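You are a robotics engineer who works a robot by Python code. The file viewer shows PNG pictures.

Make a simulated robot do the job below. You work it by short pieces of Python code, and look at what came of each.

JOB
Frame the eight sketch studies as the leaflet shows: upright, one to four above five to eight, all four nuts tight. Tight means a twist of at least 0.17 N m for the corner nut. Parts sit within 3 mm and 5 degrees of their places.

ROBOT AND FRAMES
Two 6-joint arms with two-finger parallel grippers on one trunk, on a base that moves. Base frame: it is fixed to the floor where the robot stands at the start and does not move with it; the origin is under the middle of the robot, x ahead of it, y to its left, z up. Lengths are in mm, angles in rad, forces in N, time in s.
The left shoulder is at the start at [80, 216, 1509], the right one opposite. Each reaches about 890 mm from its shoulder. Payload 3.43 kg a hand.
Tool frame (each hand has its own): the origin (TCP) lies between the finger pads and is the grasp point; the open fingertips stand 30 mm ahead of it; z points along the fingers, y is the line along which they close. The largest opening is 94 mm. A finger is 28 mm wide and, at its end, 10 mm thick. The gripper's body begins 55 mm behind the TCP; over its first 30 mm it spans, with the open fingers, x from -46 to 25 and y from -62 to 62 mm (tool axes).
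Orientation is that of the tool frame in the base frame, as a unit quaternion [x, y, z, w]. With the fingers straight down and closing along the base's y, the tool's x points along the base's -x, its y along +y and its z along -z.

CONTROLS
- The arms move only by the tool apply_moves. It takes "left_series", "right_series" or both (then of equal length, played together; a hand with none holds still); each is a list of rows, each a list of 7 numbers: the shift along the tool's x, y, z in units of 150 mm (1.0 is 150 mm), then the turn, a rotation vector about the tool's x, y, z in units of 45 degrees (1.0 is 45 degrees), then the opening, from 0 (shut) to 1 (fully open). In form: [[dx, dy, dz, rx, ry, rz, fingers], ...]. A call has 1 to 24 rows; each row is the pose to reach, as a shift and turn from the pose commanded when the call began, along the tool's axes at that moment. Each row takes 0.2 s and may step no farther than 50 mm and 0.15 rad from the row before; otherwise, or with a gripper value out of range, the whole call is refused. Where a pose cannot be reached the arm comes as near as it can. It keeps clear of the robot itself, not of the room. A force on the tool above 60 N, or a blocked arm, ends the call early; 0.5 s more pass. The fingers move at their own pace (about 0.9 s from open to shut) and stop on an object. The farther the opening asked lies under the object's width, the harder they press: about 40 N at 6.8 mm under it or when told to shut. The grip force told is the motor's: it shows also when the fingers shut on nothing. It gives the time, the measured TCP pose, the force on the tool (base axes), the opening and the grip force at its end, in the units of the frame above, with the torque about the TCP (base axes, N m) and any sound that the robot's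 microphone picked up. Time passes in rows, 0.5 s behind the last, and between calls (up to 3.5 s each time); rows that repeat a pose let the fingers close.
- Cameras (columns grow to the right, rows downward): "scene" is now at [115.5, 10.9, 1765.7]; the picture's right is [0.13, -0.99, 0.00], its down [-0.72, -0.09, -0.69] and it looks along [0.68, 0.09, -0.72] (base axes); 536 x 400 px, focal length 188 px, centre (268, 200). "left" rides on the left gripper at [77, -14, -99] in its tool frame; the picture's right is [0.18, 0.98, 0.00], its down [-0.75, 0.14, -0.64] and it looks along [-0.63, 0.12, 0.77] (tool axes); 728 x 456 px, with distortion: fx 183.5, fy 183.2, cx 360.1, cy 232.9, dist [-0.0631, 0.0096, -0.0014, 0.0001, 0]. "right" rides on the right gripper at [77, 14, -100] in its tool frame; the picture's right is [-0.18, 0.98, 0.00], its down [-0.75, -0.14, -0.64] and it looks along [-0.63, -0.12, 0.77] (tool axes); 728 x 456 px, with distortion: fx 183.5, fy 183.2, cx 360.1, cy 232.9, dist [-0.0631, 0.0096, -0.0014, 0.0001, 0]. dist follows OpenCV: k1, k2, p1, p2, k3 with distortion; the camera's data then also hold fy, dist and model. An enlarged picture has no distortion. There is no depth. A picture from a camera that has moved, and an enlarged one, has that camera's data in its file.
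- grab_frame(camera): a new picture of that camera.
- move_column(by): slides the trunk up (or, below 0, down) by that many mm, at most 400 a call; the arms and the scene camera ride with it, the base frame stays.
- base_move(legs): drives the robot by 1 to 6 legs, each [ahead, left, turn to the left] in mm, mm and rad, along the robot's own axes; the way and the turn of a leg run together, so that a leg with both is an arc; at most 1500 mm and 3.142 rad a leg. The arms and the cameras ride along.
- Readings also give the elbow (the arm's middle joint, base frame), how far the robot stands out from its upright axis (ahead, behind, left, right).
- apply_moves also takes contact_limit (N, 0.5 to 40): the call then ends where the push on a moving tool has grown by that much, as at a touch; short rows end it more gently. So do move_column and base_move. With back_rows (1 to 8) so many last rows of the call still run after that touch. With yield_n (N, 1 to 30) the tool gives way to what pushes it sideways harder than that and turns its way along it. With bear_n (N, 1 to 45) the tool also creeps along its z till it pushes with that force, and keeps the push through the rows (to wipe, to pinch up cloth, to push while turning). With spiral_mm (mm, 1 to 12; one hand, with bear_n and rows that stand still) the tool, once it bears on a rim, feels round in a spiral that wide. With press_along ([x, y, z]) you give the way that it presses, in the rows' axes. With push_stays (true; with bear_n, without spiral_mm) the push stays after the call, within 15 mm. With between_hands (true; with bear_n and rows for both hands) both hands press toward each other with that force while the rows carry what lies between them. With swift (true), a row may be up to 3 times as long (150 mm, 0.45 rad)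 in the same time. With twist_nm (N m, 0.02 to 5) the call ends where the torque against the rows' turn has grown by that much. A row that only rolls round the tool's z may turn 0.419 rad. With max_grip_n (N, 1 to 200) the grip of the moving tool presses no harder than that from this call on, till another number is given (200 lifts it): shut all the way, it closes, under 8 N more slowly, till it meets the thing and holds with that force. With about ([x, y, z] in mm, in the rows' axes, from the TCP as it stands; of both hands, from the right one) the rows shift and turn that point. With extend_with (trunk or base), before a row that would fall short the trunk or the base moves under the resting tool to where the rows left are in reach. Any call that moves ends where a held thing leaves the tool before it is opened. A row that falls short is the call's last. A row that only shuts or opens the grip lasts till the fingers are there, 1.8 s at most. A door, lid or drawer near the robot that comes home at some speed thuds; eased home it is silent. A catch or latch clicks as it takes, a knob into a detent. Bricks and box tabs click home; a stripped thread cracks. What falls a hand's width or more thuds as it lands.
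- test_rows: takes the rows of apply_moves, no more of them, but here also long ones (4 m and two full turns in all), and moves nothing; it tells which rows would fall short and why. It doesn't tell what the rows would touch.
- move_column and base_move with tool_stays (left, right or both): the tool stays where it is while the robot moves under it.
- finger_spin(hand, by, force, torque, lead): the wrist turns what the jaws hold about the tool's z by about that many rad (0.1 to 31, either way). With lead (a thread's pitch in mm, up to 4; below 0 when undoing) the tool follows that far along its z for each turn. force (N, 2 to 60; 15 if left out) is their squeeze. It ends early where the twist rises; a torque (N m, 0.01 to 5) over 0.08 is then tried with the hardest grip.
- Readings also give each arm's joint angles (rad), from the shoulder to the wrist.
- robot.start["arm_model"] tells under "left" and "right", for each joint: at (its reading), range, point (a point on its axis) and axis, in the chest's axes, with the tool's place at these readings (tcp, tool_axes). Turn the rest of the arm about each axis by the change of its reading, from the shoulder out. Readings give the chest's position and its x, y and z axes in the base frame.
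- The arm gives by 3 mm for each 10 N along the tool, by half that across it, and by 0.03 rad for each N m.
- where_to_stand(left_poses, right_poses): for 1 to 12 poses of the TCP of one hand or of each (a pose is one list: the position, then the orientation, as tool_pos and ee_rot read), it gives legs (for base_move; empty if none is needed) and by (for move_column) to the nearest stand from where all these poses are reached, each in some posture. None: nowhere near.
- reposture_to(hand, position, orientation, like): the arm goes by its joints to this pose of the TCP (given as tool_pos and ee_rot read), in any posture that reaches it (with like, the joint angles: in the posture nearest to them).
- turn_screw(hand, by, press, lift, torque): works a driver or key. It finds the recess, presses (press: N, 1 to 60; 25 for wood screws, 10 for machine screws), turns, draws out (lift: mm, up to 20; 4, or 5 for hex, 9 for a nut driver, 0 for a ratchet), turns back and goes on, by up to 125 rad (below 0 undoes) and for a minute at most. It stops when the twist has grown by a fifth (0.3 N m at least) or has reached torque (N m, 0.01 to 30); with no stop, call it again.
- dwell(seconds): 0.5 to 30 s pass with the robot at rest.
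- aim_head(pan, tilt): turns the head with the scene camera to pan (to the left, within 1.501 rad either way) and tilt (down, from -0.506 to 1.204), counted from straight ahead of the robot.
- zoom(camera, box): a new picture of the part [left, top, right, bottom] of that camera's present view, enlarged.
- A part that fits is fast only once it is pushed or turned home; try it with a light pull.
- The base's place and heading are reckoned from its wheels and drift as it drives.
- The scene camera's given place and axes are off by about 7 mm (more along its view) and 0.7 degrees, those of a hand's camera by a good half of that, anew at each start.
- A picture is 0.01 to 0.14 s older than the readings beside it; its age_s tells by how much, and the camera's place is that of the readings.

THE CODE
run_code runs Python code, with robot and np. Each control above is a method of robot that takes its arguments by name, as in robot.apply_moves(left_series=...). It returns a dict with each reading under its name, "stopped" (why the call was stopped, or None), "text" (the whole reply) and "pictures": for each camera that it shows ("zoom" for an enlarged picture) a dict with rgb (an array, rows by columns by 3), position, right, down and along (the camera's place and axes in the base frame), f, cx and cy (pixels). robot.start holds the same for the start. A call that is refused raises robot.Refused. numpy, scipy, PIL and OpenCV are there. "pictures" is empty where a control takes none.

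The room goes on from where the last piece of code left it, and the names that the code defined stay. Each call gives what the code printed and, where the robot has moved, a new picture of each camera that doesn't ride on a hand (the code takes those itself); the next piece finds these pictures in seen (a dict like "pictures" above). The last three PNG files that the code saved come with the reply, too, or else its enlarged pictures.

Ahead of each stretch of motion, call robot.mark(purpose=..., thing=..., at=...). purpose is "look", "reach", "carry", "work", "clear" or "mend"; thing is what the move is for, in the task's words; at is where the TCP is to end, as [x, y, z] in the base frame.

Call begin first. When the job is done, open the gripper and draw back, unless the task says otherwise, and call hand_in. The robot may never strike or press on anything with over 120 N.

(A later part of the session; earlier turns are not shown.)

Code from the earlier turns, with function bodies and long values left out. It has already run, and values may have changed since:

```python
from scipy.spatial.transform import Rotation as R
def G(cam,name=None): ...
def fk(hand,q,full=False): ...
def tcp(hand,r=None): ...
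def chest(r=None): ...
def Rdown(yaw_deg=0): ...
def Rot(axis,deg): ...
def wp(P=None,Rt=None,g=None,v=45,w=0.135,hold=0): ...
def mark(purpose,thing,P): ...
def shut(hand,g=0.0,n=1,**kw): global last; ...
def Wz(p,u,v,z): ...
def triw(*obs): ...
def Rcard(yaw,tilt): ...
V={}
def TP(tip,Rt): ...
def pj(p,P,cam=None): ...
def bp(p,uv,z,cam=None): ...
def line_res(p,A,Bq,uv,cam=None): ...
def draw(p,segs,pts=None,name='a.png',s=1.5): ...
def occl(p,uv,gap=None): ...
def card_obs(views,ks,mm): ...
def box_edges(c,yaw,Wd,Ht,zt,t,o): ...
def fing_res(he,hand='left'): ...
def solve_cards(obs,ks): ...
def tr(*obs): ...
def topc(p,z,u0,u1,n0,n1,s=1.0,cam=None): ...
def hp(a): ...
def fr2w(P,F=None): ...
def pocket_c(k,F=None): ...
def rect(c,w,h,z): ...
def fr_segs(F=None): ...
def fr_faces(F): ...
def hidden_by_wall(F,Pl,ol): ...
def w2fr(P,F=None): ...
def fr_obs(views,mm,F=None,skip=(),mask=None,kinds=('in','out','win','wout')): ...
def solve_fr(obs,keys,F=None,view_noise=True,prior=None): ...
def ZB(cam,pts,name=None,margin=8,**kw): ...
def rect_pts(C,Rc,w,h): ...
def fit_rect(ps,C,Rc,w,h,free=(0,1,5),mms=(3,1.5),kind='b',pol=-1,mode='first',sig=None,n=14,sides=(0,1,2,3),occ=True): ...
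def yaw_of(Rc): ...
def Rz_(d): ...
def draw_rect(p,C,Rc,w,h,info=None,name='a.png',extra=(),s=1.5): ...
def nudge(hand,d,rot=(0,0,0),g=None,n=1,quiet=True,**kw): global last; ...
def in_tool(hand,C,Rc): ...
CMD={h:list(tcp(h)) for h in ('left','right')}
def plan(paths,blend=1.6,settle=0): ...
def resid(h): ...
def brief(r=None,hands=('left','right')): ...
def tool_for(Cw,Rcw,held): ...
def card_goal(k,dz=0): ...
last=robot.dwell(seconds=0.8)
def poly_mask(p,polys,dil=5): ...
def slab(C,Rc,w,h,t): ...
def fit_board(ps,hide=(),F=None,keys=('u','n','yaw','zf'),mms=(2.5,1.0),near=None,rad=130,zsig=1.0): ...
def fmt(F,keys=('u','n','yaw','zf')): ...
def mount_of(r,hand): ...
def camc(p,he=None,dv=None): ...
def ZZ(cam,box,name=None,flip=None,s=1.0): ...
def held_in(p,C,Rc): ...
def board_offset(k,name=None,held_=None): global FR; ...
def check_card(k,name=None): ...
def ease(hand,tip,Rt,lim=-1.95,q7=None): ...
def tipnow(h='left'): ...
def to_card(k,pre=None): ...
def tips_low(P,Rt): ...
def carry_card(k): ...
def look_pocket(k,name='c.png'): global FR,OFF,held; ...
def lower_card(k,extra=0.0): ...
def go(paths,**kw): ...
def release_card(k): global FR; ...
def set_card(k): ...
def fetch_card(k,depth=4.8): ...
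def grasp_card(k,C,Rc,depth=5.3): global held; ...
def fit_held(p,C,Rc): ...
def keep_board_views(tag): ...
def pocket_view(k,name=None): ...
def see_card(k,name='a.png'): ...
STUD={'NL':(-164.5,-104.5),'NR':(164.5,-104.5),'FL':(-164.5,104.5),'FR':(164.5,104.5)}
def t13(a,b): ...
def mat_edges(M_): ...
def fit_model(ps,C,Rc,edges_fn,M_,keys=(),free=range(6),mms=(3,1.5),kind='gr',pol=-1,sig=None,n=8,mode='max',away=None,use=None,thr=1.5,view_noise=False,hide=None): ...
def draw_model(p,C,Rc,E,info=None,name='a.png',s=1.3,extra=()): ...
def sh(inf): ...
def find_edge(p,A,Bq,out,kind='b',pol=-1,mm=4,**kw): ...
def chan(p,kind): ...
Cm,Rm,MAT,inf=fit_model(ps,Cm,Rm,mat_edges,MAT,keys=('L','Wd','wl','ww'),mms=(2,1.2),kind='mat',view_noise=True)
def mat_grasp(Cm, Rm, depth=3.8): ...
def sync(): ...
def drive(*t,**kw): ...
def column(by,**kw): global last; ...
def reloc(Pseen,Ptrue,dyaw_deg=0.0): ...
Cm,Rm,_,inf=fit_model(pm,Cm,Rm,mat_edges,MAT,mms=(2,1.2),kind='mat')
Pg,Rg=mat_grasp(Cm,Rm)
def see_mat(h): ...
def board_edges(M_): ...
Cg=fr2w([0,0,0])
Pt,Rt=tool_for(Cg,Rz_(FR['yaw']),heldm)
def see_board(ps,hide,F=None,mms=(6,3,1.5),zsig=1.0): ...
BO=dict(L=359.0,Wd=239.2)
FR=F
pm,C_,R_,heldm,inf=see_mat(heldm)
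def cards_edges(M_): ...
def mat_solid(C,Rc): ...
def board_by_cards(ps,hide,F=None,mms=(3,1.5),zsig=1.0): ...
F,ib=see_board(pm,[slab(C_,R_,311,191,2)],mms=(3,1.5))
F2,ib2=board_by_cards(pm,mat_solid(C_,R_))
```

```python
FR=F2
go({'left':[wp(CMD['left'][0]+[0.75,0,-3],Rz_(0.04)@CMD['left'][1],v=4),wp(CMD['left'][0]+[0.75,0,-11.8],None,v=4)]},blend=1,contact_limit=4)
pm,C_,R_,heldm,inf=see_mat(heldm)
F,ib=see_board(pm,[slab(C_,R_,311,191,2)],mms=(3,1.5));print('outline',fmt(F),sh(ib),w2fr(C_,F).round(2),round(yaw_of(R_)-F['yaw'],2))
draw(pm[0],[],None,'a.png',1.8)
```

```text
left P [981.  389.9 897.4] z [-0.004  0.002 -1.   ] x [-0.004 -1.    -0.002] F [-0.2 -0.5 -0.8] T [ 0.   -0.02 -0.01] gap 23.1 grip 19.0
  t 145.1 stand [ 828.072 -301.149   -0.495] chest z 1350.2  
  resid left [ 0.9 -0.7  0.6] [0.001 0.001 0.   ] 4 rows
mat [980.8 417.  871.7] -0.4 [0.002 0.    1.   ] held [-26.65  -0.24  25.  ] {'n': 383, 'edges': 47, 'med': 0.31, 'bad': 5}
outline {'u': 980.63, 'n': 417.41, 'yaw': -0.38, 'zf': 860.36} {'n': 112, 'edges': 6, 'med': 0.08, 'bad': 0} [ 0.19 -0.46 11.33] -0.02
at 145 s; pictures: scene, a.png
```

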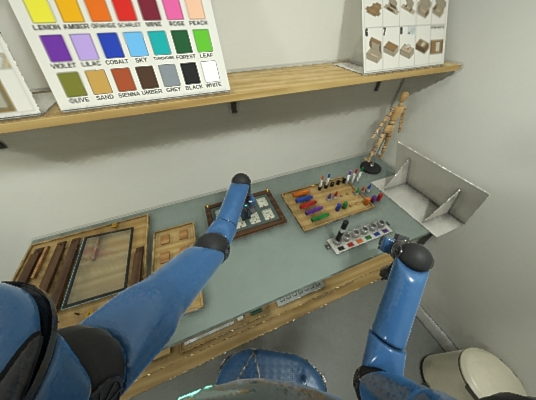

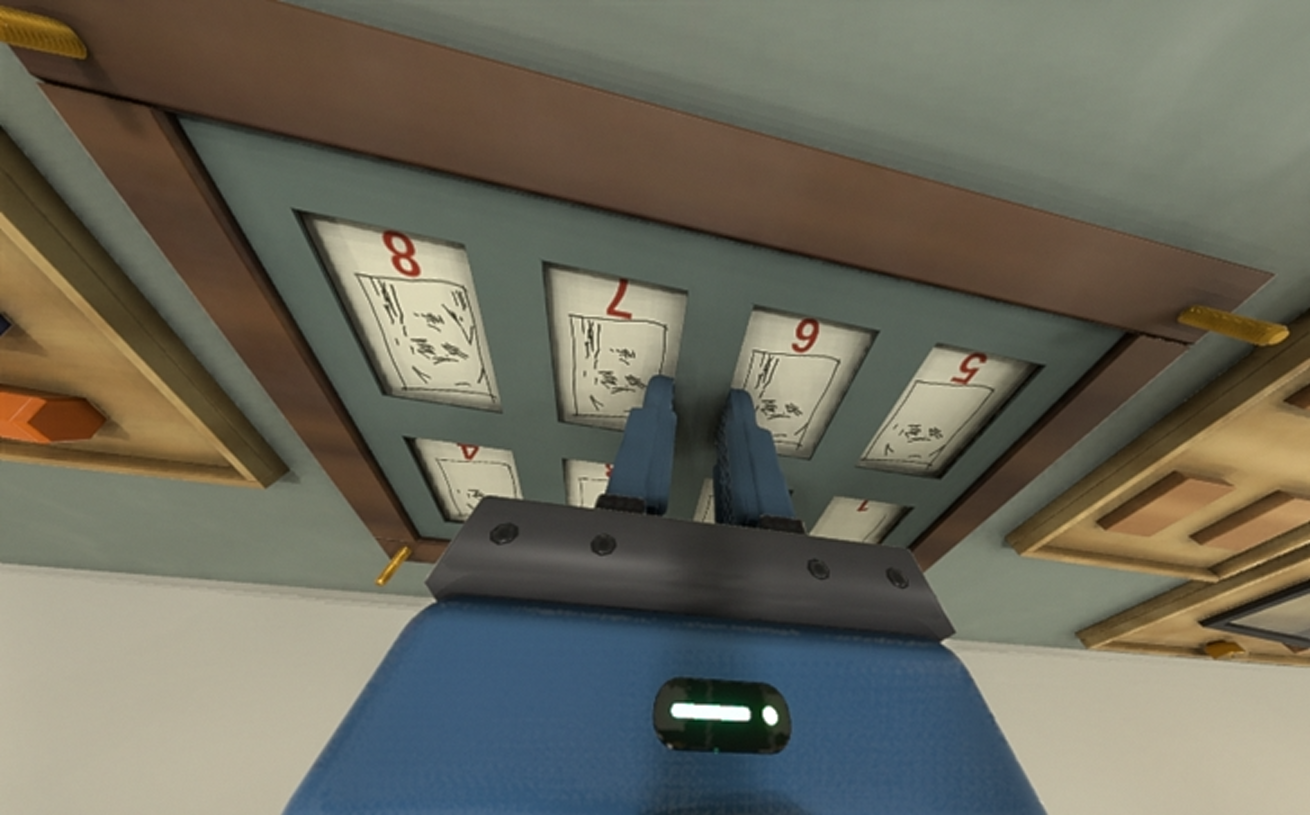

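```python
mark('clear','the mat',CMD['left'][0]+[0,0,50])
shut('left',0.33)
pm=[ZB('left',fr2w([[x,y,7] for x in (-185,185) for y in (-125,125)])),ZB('left',fr2w([[x,y,7] for x in (-95,95) for y in (-125,25)]))]
C_,R_,_,inf=fit_model(pm,fr2w([0,0,6.6]),Rz_(FR['yaw']),mat_edges,MAT,mms=(2.5,1.2),kind='gr',use=lambda j,kd:kd=='win')
F,ib=see_board(pm,[slab(C_,R_,311,191,2)],mms=(3,1.5));print(fmt(F),w2fr(C_,F).round(2),round(yaw_of(R_)-F['yaw'],2),R_[:,2],sh(inf))
draw(pm[0],[],None,'a.png',1.5)
sp0=ZB('scene',[[u,n,865] for u in (250,520) for n in (200,560)],'b.png',s=2)
```

```text
left P [981.3 390.2 897.2] z [-0.004  0.    -1.   ] x [-0.005 -1.    -0.   ] F [ 0.3 -0.1 -0.5] T [ 0.    0.03 -0.01] gap 31.2 grip 0.0
  t 145.9 stand [ 828.072 -301.149   -0.495] chest z 1350.2  
{'u': 980.54, 'n': 417.31, 'yaw': -0.38, 'zf': 860.37} [ 0.52 -0.01  6.57] -0.08 [-0.     0.002  1.   ] {'n': 265, 'edges': 45, 'med': 0.17, 'bad': 5}
at 146 s; pictures: scene, a.png, b.png
```

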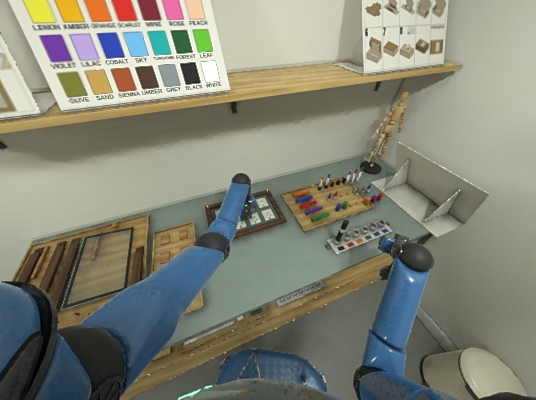

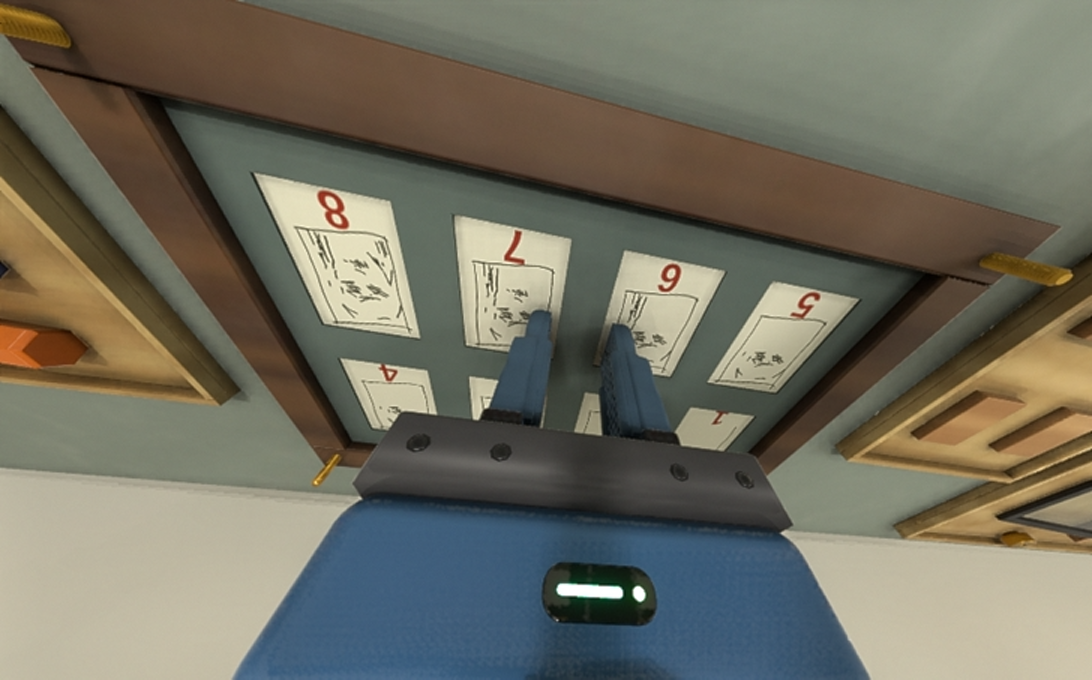

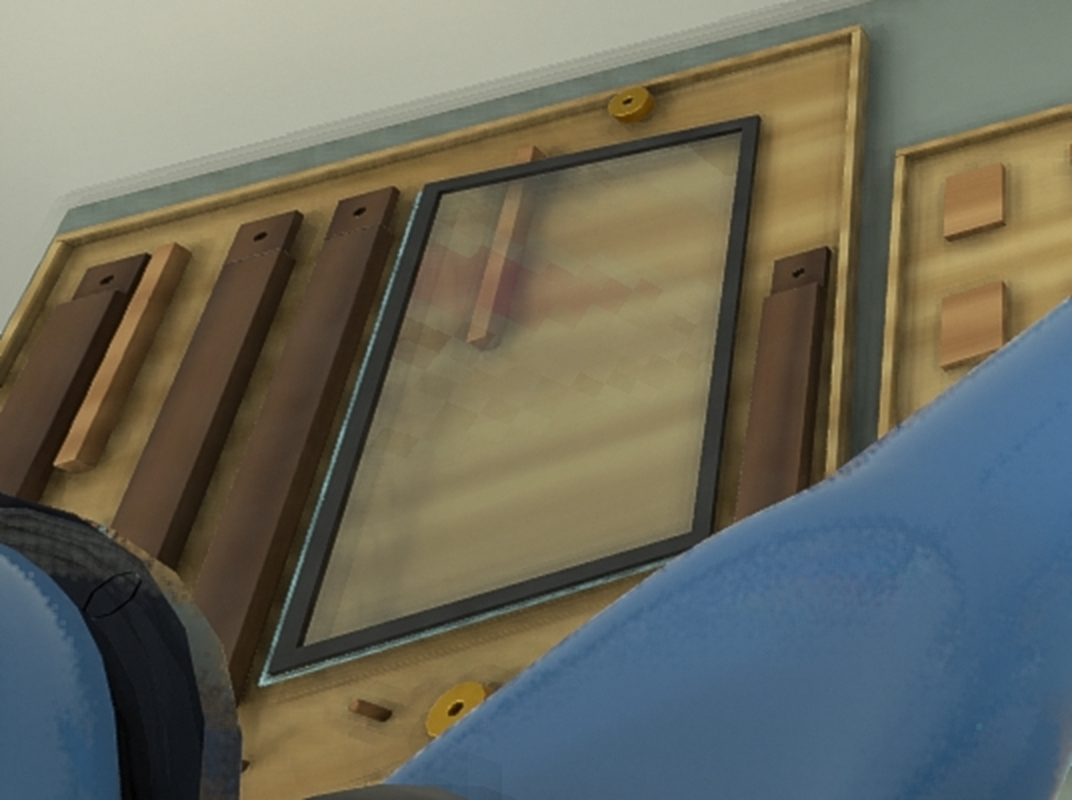

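```python
FR=F
SP=dict(L=308.7,Wd=188.8,bw=10.)
def sp_edges(M_): return [(a,b,nv,'outer') for a,b,nv in rect(np.zeros(3),M_['L'],M_['Wd'],0)]+[(a,b,-nv,'inner') for a,b,nv in rect(np.zeros(3),M_['L']-2*M_['bw'],M_['Wd']-2*M_['bw'],0)]
Cs=Cm+Rm@[0,6,-1.6];Rs=Rm.copy()
def sp_grasp(Cs,Rs,depth):
    z=-Rs[:,2];x=-Rs[:,0];Rg=np.array([x,np.cross(z,x),z]).T
    return TP(Cs+Rs@[0,-(SP['Wd']-SP['bw'])/2,-depth],Rg),Rg
Pg,Rg=sp_grasp(Cs,Rs,3);print(Pg,Rg)
mark('reach','the spacer',Pg)
P0=CMD['left'][0]
go({'left':[wp(P0+[0,0,45],None,v=30),wp((720,400,945),Rdown(0)@Rot([1,0,0],0)),wp(Pg+[0,0,45],Rg,0.26)]})
ps=[ZB('left',rect_pts(Cs,Rs,330,200)),ZB('left',rect_pts(Cs+Rs@[-60,-80,0],Rs,230,80)),ZB('left',rect_pts(Cs+Rs@[-20,-90,0],Rs,90,60))]
V['S_a'],V['S_b'],V['S_c']=ps
draw_model(ps[0],Cs,Rs,sp_edges(SP),None,'a.png',1.6);draw_model(ps[1],Cs,Rs,sp_edges(SP),None,'b.png',1.6)
```

```text
[461.576 381.746 891.727] [[ 0.005 -0.994 -0.105]
 [-1.    -0.005  0.002]
 [-0.002  0.105 -0.994]]
left P [460.7 383.  934.8] z [-0.099  0.005 -0.995] x [-0.002 -1.    -0.004] F [-0.2 -0.2 -0.1] T [0.01 0.01 0.  ] gap 28.9 grip 0.1
  t 149.6 stand [ 828.072 -301.149   -0.495] chest z 1350.2  
  resid left [-0.9  1.3 -1.9] [ 0.002 -0.006 -0.006] 15 rows
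at 150 s; pictures: scene, a.png, b.png
```

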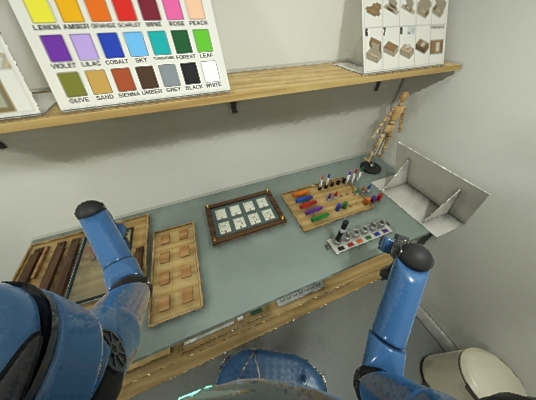

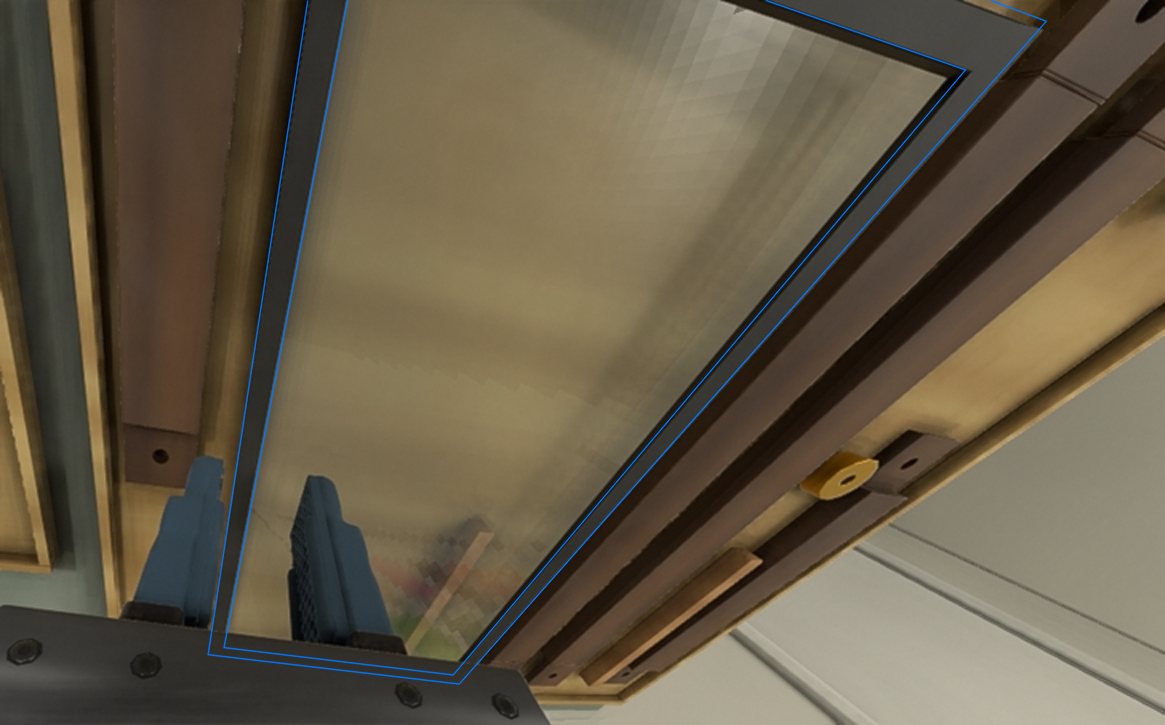

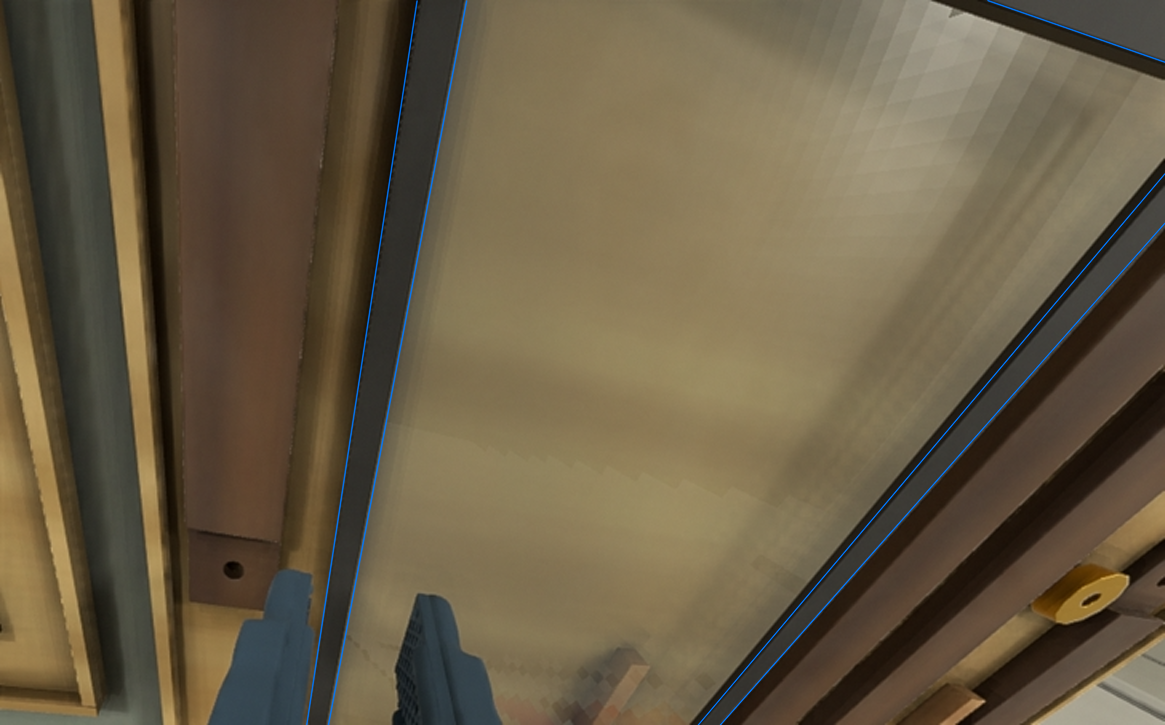

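```python
SP['t']=3.5
def sp_sil(o_local):
    def fn(M_):
        E=[]
        for a,b,nv,kd in sp_edges(M_):
            e=o_local-(a+b)/2;dz=np.array([0,0,-M_['t'] if e@nv>0 else 0]);E.append((a+dz,b+dz,nv,kd))
        return E
    return fn
def fit_spacer(ps,C,Rc,keys=(),free=range(6),mms=(3,1.5),sig=None,kind='r',use=None):
    ol=Rc.T@(camc(ps[0])[0]-C)
    return fit_model(ps,C,Rc,sp_sil(ol),SP,keys=keys,free=free,mms=mms,kind=kind,pol=1,sig=sig,thr=3,use=use)
ps=[V['S_a'],V['S_b'],V['S_c'],ZB('left',rect_pts(Cs+Rs@[-130,60,0],Rs,70,90))]
use=lambda j,kd: j!=2
r=fit_spacer(ps,Cs,Rs,keys=('bw','t'),sig=[5,5,0.7,.003,.003,.02],use=use);print(r[0],yaw_of(r[1]),r[1][:,2],r[2],sh(r[3]))
ol=Rs.T@(camc(ps[0])[0]-Cs)
draw_model(ps[3],r[0],r[1],sp_edges(r[2])+sp_sil(ol)(r[2]),r[3],'a.png',1.6);draw_model(ps[2],r[0],r[1],sp_edges(r[2]),r[3],'b.png',1.3)
```

```text
[369.471 382.617 874.072] 90.20953794138612 [0.106 0.002 0.994] {'L': 308.7, 'Wd': 188.8, 'bw': 9.0936678655753, 't': 4.693190880801852} {'n': 203, 'edges': 13, 'med': 0.12, 'bad': 9}
at 150 s; pictures: a.png, b.png
```

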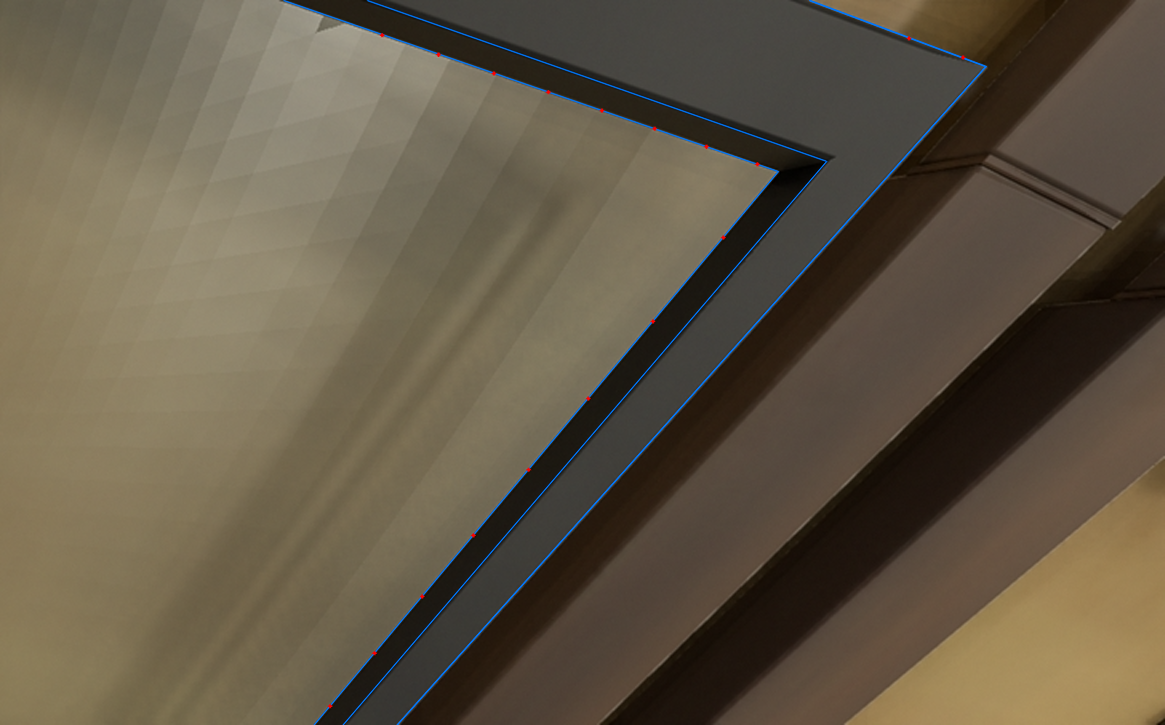

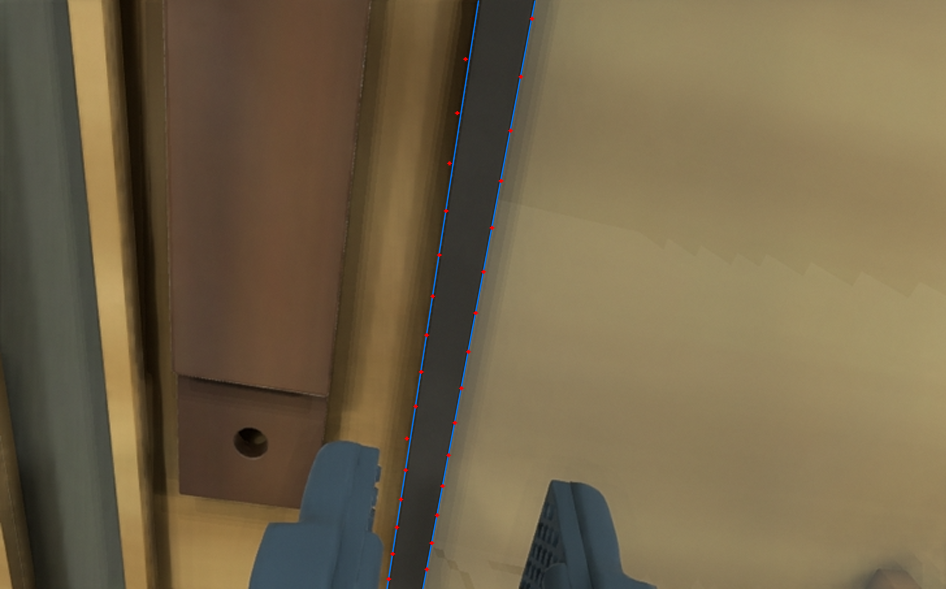

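```python
SP.update(bw=9.,t=5.);Cs,Rs,_,inf=fit_spacer(ps,r[0],r[1],sig=[5,5,0.7,.003,.003,.02],use=use);print(Cs,yaw_of(Rs),Rs[:,2])
Pg,Rg=sp_grasp(Cs,Rs,4.4);mark('reach','the spacer',Pg)
go({'left':[wp(Pg-14*Rg[:,2],Rg,0.19,v=22),wp(Pg,Rg,0.19,v=8)]})
def sp_views(C,Rc): return [ZB('left',rect_pts(C,Rc,330,200)),ZB('left',rect_pts(C+Rc@[-30,-90,0],Rc,130,60)),ZB('left',rect_pts(C+Rc@[-100,70,0],Rc,130,70))]
ps=sp_views(Cs,Rs);C_,R_,_,inf=fit_spacer(ps,Cs,Rs,sig=[1,0.5,3,.003,.003,.01],use=use);hh=held_in(ps[0],C_,R_);print(C_,hh,hh[0]+hh[1]@[0,-89.9,0],sh(inf))
draw_model(ps[1],C_,R_,sp_edges(SP),inf,'a.png',1.3)
```

```text
[369.418 382.655 874.173] 90.20342229228508 [0.106 0.003 0.994]
left P [463.4 382.7 890.7] z [-0.109 -0.006 -0.994] x [-0.003 -1.     0.006] F [ 1.  -0.9  1.2] T [-0.03 -0.04  0.01] gap 18.0 grip 0.0
  t 151.3 stand [ 828.072 -301.149   -0.495] chest z 1350.2  
  resid left [ 1.9 -0.3  0.6] [-0.004  0.003 -0.006] 5 rows
[370.908 382.656 874.077] (array([ 0.158, 89.977, 25.37 ]), array([[-1.   ,  0.005,  0.003],
       [ 0.005,  1.   ,  0.002],
       [-0.003,  0.002, -1.   ]])) [-0.272  0.078 25.201] {'n': 105, 'edges': 8, 'med': 0.11, 'bad': 6}
at 151 s; pictures: scene, a.png
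```

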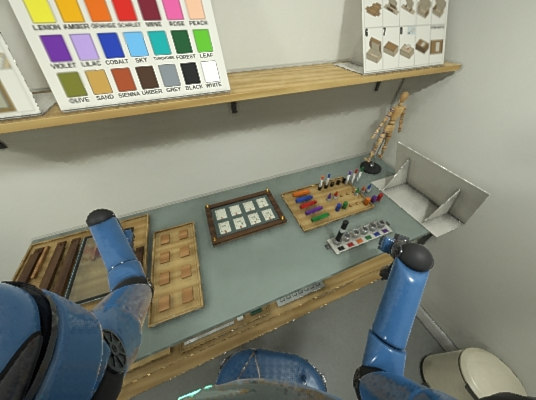

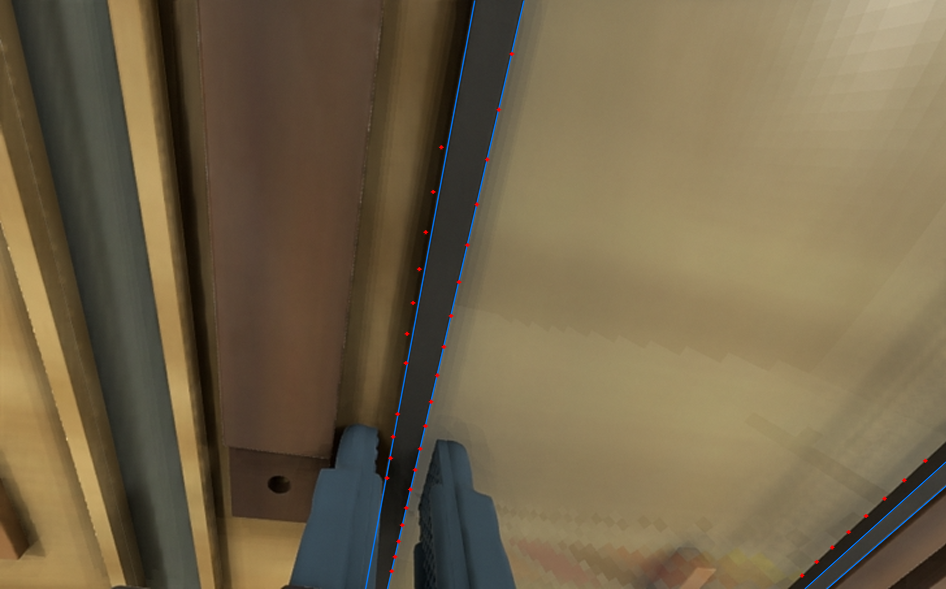

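```python
helds=hh
mark('carry','the spacer',fr2w([0,-90,46]))
go({'left':[wp(CMD['left'][0]-12*Rg[:,2],None,v=7),wp(CMD['left'][0]+[12,0,55],Rot([0,1,0],3)@Rdown(-2),v=20)]},pre={'left':0.0},max_grip_n=40)
def see_spacer(h,kind='r',use=use):
    Pt,Rt=tcp('left');C0,R0=Pt+Rt@h[0],Rt@h[1];ps=sp_views(C0,R0)
    # pivot about the gripped bar first
    best=None
    for a in (0,-1.5,-3,-5,1.5):
        Ra=R0@Rot([1,0,0],a);Ca=C0+R0@[0,-89.9,0]-Ra@[0,-89.9,0]
        try: r=fit_spacer(ps,Ca,Ra,sig=[3,3,3,.02,.02,.02],kind=kind,use=use)
        except Exception: continue
        sc=r[3]['n']-2*r[3]['bad']
        if best is None or sc>best[0]: best=(sc,r)
    C_,R_,_,inf=best[1];hh=held_in(ps[0],C_,R_)
    print('spacer',C_.round(1),round(yaw_of(R_),2),R_[:,2].round(3),'held',hh[0].round(2),'bar',(hh[0]+hh[1]@[0,-89.9,0]).round(2),sh(inf));return ps,C_,R_,hh,inf
ps,C_,R_,h2,inf=see_spacer(helds);draw_model(ps[0],C_,R_,sp_edges(SP),inf,'a.png',1.6)
```

```text
left P [473.6 384.7 944.6] z [-0.051 -0.002 -0.999] x [-0.034 -0.999  0.004] F [ 0.7 -0.3 -0.3] T [-0.01 -0.01 -0.02] gap 7.7 grip 39.6
  t 153.6 stand [ 828.072 -301.149   -0.495] chest z 1350.2  
  resid left [-0.6  1.8 -0.7] [-0.002 -0.001  0.001] 7 rows
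spacer [382.8 387.5 922.5] 87.58 [ 0.056 -0.011  0.998] held [ 0.08 89.88 26.08] bar [ 0.76 -0.02 26.57] {'n': 98, 'edges': 9, 'med': 0.16, 'bad': 4}
at 154 s; pictures: scene, a.png
```

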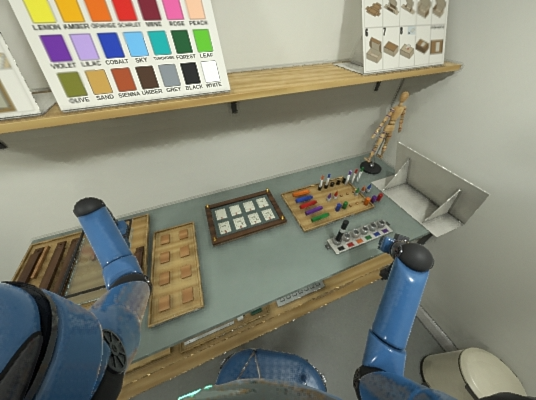

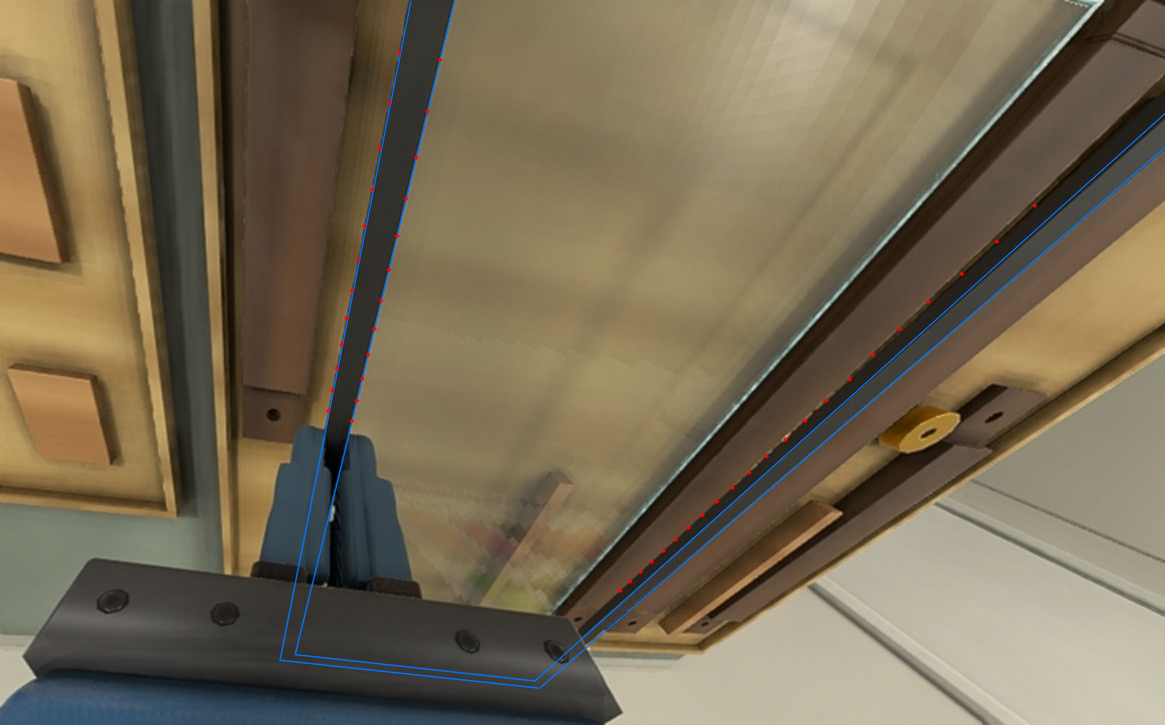

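```python
helds=(np.array([0.15,89.9,25.8]),R.from_matrix([helds[1],h2[1]]).mean().as_matrix())
Cg=fr2w([0,0,0]);Cg[2]=FR['zf']+29;Pt,Rt=tool_for(Cg,Rz_(FR['yaw']),helds);print(Pt,Rt[:,0],Rt[:,2])
go({'left':[wp((740,372,952),Rdown(-48),w=0.12),wp(Pt+[-6,0,30],Rt,w=0.12),wp(Pt+[0,0,18],Rt,v=15),wp(Pt,Rt,v=10)]})
raw=G('left','a.png')
scs=ZB('scene',fr2w([[x,y,15] for x in (-185,185) for y in (-125,125)]),'b.png',s=2)
```

```text
[980.402 327.452 915.324] [-1.     0.005  0.007] [-0.007 -0.002 -1.   ]
left 18 rows; ik err 5.5 end q [-0.09  0.6   0.    1.23 -0.01 -1.84 -0.99] min q6 -2.01 min q4 1.23 q7 -1.0 -0.42 elbow low [ 675.   72. 1050.]
Traceback (most recent call last):
  File "code95", line 3, in <module>
    go({'left':[wp((740,372,952),Rdown(-48),w=0.12),wp(Pt+[-6,0,30],Rt,w=0.12),wp(Pt+[0,0,18],Rt,v=15),wp(Pt,Rt,v=10)]})
    ~~^^^^^^^^^^^^^^^^^^^^^^^^^^^^^^^^^^^^^^^^^^^^^^^^^^^^^^^^^^^^^^^^^^^^^^^^^^^^^^^^^^^^^^^^^^^^^^^^^^^^^^^^^^^^^^^^^^
  File "code66", line 3, in go
    r=_go(paths,**kw)
  File "code63", line 16, in go
    check(pl);raise RuntimeError('path not reachable')
              ^^^^^^^^^^^^^^^^^^^^^^^^^^^^^^^^^^^^^^^^
RuntimeError: path not reachable
at 154 s; pictures: none, as the robot has not moved
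```

```python
go({'left':[wp((720,400,944),Rdown(-45),w=0.12),wp(Pt+[-8,8,28],Rt,w=0.12),wp(Pt+[0,0,19],Rt,v=15),wp(Pt,Rt,v=10)]})
raw=G('left','a.png')
scs=ZB('scene',fr2w([[x,y,15] for x in (-185,185) for y in (-125,125)]),'b.png',s=2)
```

```text
left P [979.1 328.  915.2] z [-0.01  -0.003 -1.   ] x [-1.     0.003  0.01 ] F [-1.   0.4 -0.3] T [-0.02 -0.    0.04] gap 7.7 grip 39.5
  t 157.5 stand [ 828.072 -301.149   -0.495] chest z 1350.2  
  resid left [-1.3  0.6 -0.1] [-0.001  0.002  0.002] 18 rows
at 158 s; pictures: scene, a.png, b.png
```

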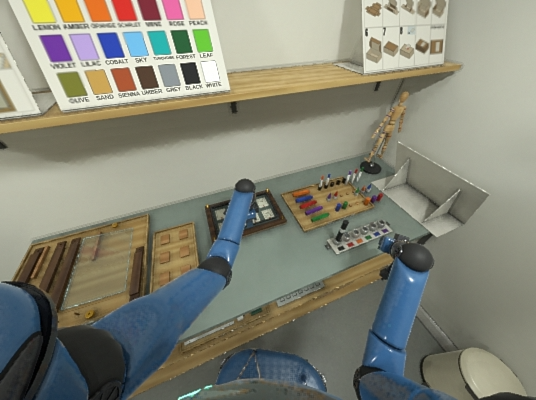

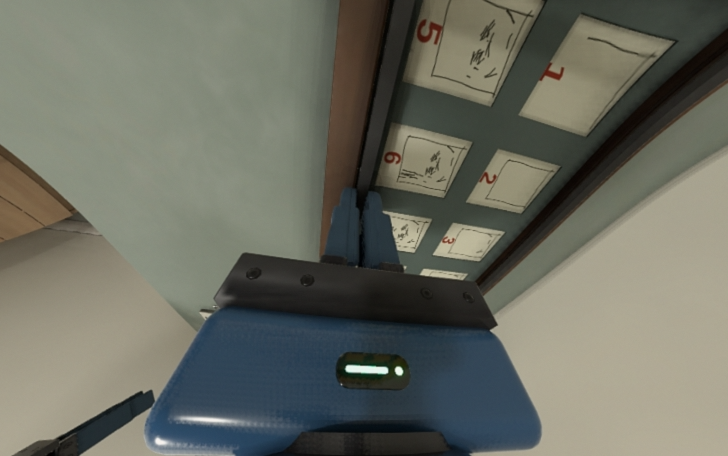

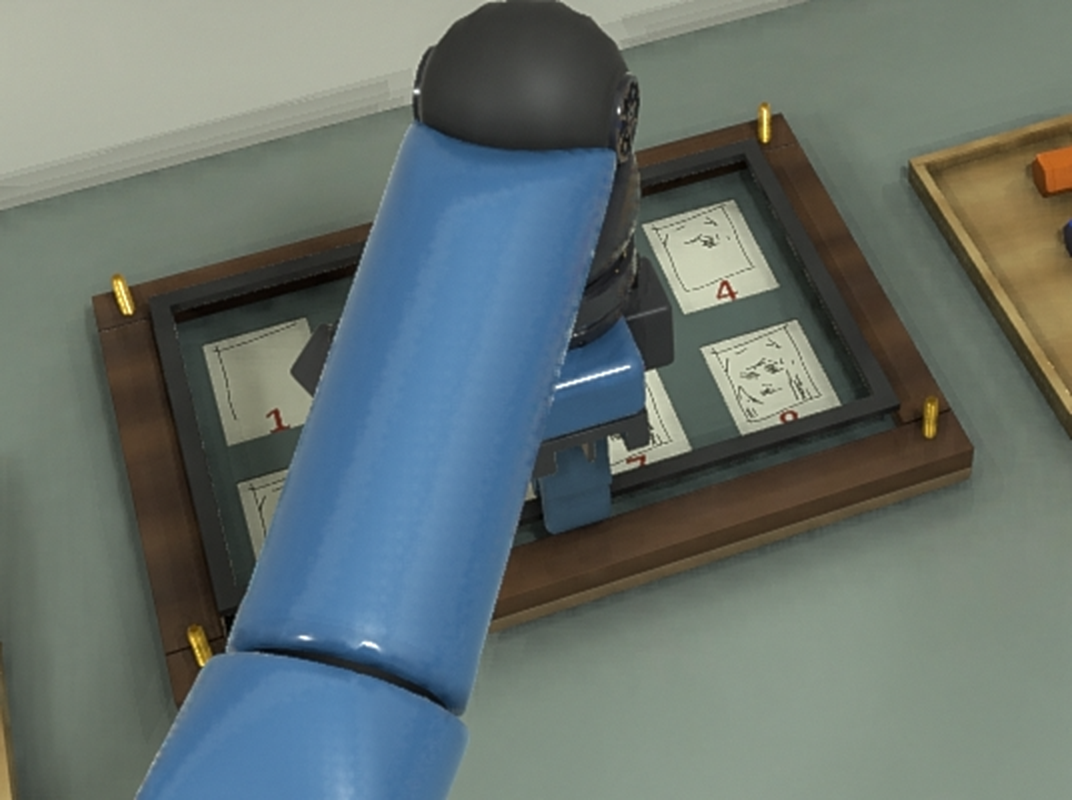

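```python
MOFF=np.array([0.5,0.0,6.55]);MYAW=-0.08
def win_edges(M_): return [e for e in mat_edges(MAT) if e[3]=='win']
def board_by_windows(ps,hide,F=None,mms=(3,1.5),full=False,zsig=1.0):
    F=dict(F or FR)
    Cb,Rb,_,inf=fit_model(ps,fr2w(MOFF,F),Rz_(F['yaw']+MYAW),win_edges,{},free=range(6) if full else (0,1,2,5),mms=mms,kind='r',pol=1,sig=[20,20,zsig,.01,.01,.05],hide=hide,thr=6,n=10,away=0.0)
    F['yaw']=yaw_of(Rb)-MYAW;c=Cb-Rz_(F['yaw'])@MOFF;F.update(u=float(c[0]),n=float(c[1]),zf=float(c[2]));inf['pose']=(Cb,Rb);return F,inf
def sp_solid(C,Rc): return [slab(C+Rc@[0,y,0],Rc,310,10,5.5) for y in (-89.9,89.9)]+[slab(C+Rc@[x,0,0],Rc,10,190,5.5) for x in (-149.9,149.9)]
def measure_spacer(name=None):
    Pt,Rt=tcp('left');C0,R0=Pt+Rt@helds[0],Rt@helds[1]
    ps=[ZB('left',rect_pts(C0+R0@[-40,0,0],R0,200,230)),ZB('left',rect_pts(C0+R0@[-50,-90,0],R0,110,70)),ZB('left',rect_pts(C0+R0@[-40,70,0],R0,170,70))]
    P,Rt=ps[0]['tool'];C0,R0=P+Rt@helds[0],Rt@helds[1]
    F,ib=board_by_windows(ps,sp_solid(C0,R0));print('board',fmt(F),sh(ib))
    print(' spacer by grip',w2fr(C0,F).round(2),round(yaw_of(R0)-F['yaw'],2),R0[:,2].round(3))
    if name: draw_model(ps[2],C0,R0,sp_edges(SP),ib,name,1.5);draw_model(ps[1],C0,R0,sp_edges(SP),ib,'b.png',1.5)
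    return ps,F,C0,R0
ps,F,C0,R0=measure_spacer('a.png')
def scene_offset(C0,R0,F,name='c.png'):
    pl=ZB('scene',fr2w([[x,y,15] for x in (-185,-80) for y in (-60,125)]),margin=3);pr=ZB('scene',fr2w([[x,y,15] for x in (70,185) for y in (-125,125)]),margin=3);out=[]
    rel=w2fr(C0,F)
    Fs,ib=board_by_windows([pl,pr],None,F=F,mms=(14,7,3,1.5),zsig=10);print(' scene board',fmt(Fs),sh(ib))
    for p,j in ((pl,3),(pr,1)):
        a,b,nv,_=sp_edges(SP)[j];Cq=fr2w(rel,Fs);Rq=Rz_(Fs['yaw']-F['yaw'])@R0
        uv=find_edge(p,Cq+Rq@a,Cq+Rq@b,Rq@nv,'rb',1,3.5,n=30,thr=1.5);e=(bp(p,uv,Cq[2])-Cq)@Rq[:,0]-nv[0]*SP['L']/2
        out.append((len(uv),round(float(np.median(e)),2),round(float(np.std(e)),2)))
    print(' spacer edges against the grip estimate (left,right)',out)
    draw_model(pr,Cq,Rq,sp_edges(SP),ib,name,2,extra=[(fr2w(a+[0,0,15],Fs),fr2w(b+[0,0,15],Fs)) for a,b,_,_ in board_edges(BO)])
scene_offset(C0,R0,F)
```

```text
board {'u': 979.64, 'n': 416.66, 'yaw': -0.39, 'zf': 860.77} {'n': 280, 'edges': 31, 'med': 0.16, 'bad': 0, 'pose': (array([980.142, 416.659, 867.319]), array([[ 1.   ,  0.008,  0.   ],
       [-0.008,  1.   ,  0.   ],
       [ 0.   ,  0.   ,  1.   ]]))}
 spacer by grip [-0.08  1.11 27.71] 0.08 [0.001 0.001 1.   ]
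 scene board {'u': 985.14, 'n': 437.92, 'yaw': 0.29, 'zf': 836.1} {'n': 46, 'edges': 8, 'med': 0.15, 'bad': 1, 'pose': (array([985.645, 437.928, 842.646]), array([[ 1.   , -0.004,  0.   ],
       [ 0.004,  1.   ,  0.   ],
       [ 0.   ,  0.   ,  1.   ]]))}
 spacer edges against the grip estimate (left,right) [(24, 1.81, 0.21), (7, 3.11, 0.08)]
at 158 s; pictures: a.png, b.png, c.png
```

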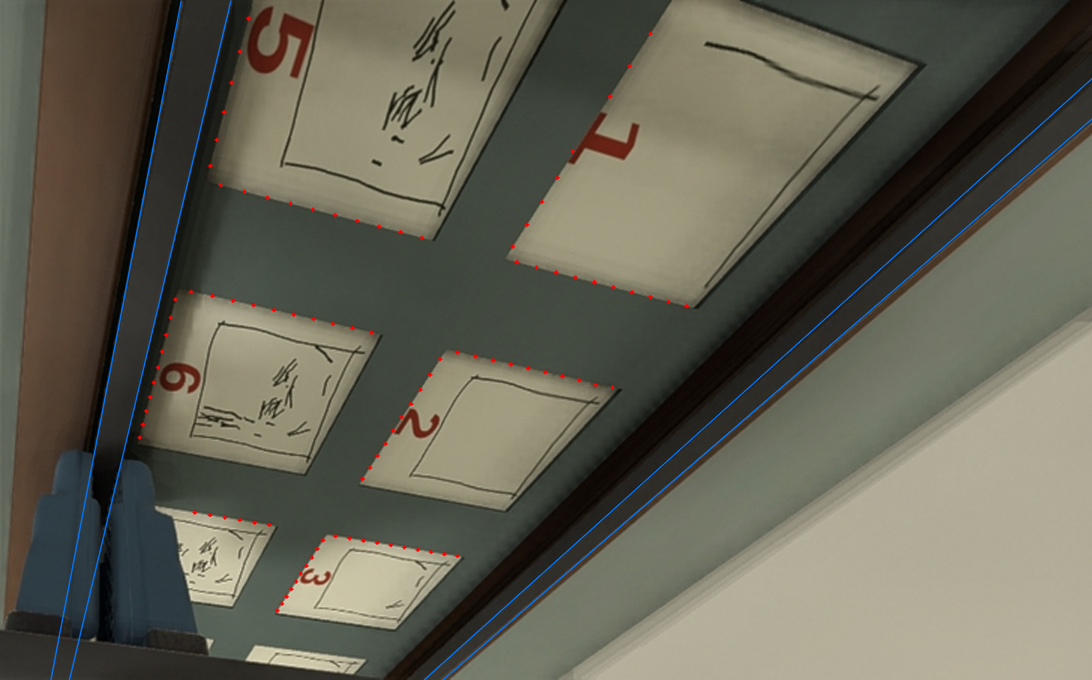

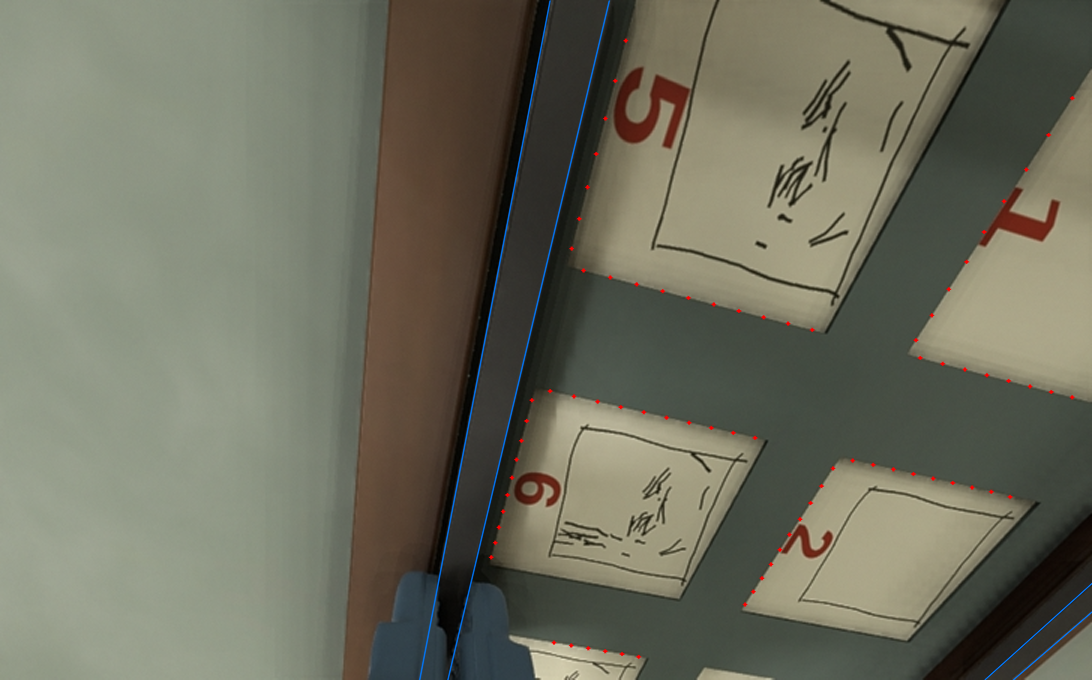

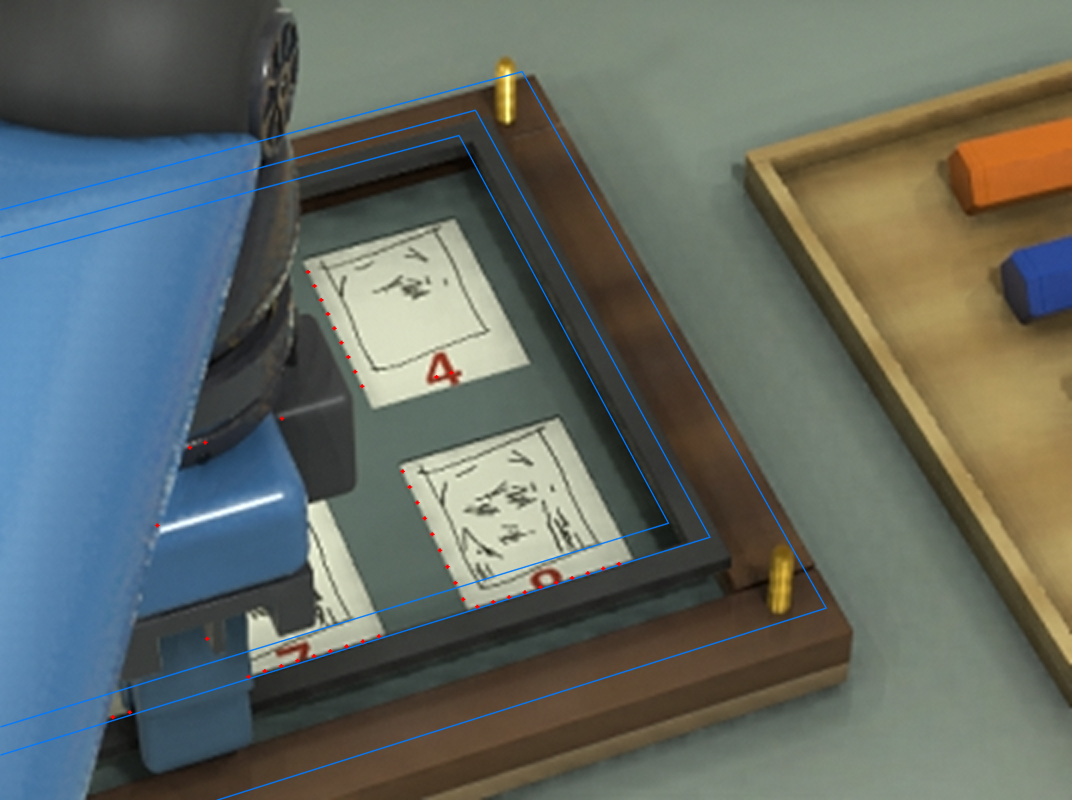

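```python
Fh=F
def scene_board(ps,F0,hide,wins=(1,4,8),mms=(9,5,2.5,1.5)):
    def E(M_):
        out=[(a+[0,0,15.4],b+[0,0,15.4],nv,'outer') for j,(a,b,nv,_) in enumerate(board_edges(BO)) if j!=0]
        for k in wins: out+=[(a+MOFF,b+MOFF,nv,'win') for a,b,nv in rect(pocket_c(k),50,66,0)]
        return out
    C,Rb,_,inf=fit_model(ps,fr2w([0,0,0],F0),Rz_(F0['yaw']),E,{},free=(0,1,2,5),mms=mms,kind='g',pol=0,sig=[20,20,6,.01,.01,.02],hide=hide,thr=4,n=10)
    F=dict(F0);F.update(u=float(C[0]),n=float(C[1]),zf=float(C[2]),yaw=yaw_of(Rb));return F,inf,E
def arm_hulls(hand):
    q=last[hand+'_joint angles'];c,Rc=chest();pts=fk(hand,q,True)[2]@Rc.T+c;P,Rt=tcp(hand)
    ball=np.array([[x,y,z] for x in (-1,0,1) for y in (-1,0,1) for z in (-1,0,1) if (x,y,z)!=(0,0,0)],float);ball/=np.linalg.norm(ball,axis=1)[:,None]
    H=[np.vstack([pts[3]+58*ball,pts[5]+56*ball,pts[4]+52*ball]),np.vstack([pts[5]+56*ball,P-Rt[:,2]*100+55*ball])]
    for xs,ys,zs in [((-18,18),(-25-last[hand+'_finger_gap']/2,25+last[hand+'_finger_gap']/2),(-55,33)),((-52,32),(-68,68),(-120,-50)),((40,110),(-45,45),(-135,-75))]:
        H.append(np.array([[x,y,z] for x in xs for y in ys for z in zs],float)@Rt.T+P)
    return H
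pl=ZB('scene',fr2w([[x,y,15] for x in (-190,-80) for y in (-60,130)]),margin=3);pr=ZB('scene',fr2w([[x,y,15] for x in (70,190) for y in (-130,130)]),margin=3)
F0=dict(Fh);F0['u']+=2;F0['n']-=2
hide=arm_hulls('left')+[slab(C0+R0@[0,y,0],R0,312,22,6) for y in (-89.9,89.9)]
Fs,ib,E=scene_board([pl,pr],F0,hide);print(fmt(Fs),sh(ib))
rel=w2fr(C0,Fh);Cq=fr2w(rel,Fs);Rq=Rz_(Fs['yaw']-Fh['yaw'])@R0;msk={id(p):poly_mask(p,arm_hulls('left')) for p in (pl,pr)}
for p,j in ((pl,3),(pr,1)):
    a,b,nv,_=sp_edges(SP)[j];uv=find_edge(p,Cq+Rq@a,Cq+Rq@b,Rq@nv,'rb',1,3.5,n=30,thr=1.5);uv=uv[~msk[id(p)](uv)];e=(bp(p,uv,Cq[2])-Cq)@Rq[:,0]-nv[0]*SP['L']/2;print(len(uv),np.median(e).round(2),e.std().round(2))
ex=[(fr2w(a,Fs),fr2w(b,Fs)) for a,b,_,_ in E(None)]
draw_model(pr,Cq,Rq,sp_edges(SP),ib,'a.png',2,extra=ex);draw_model(pl,Cq,Rq,sp_edges(SP),ib,'b.png',2,extra=ex)
```

```text
{'u': 978.36, 'n': 408.62, 'yaw': 0.44, 'zf': 862.2} {'n': 85, 'edges': 9, 'med': 0.3, 'bad': 0}
18 0.34 0.28
30 0.57 0.15
at 158 s; pictures: a.png, b.png
```

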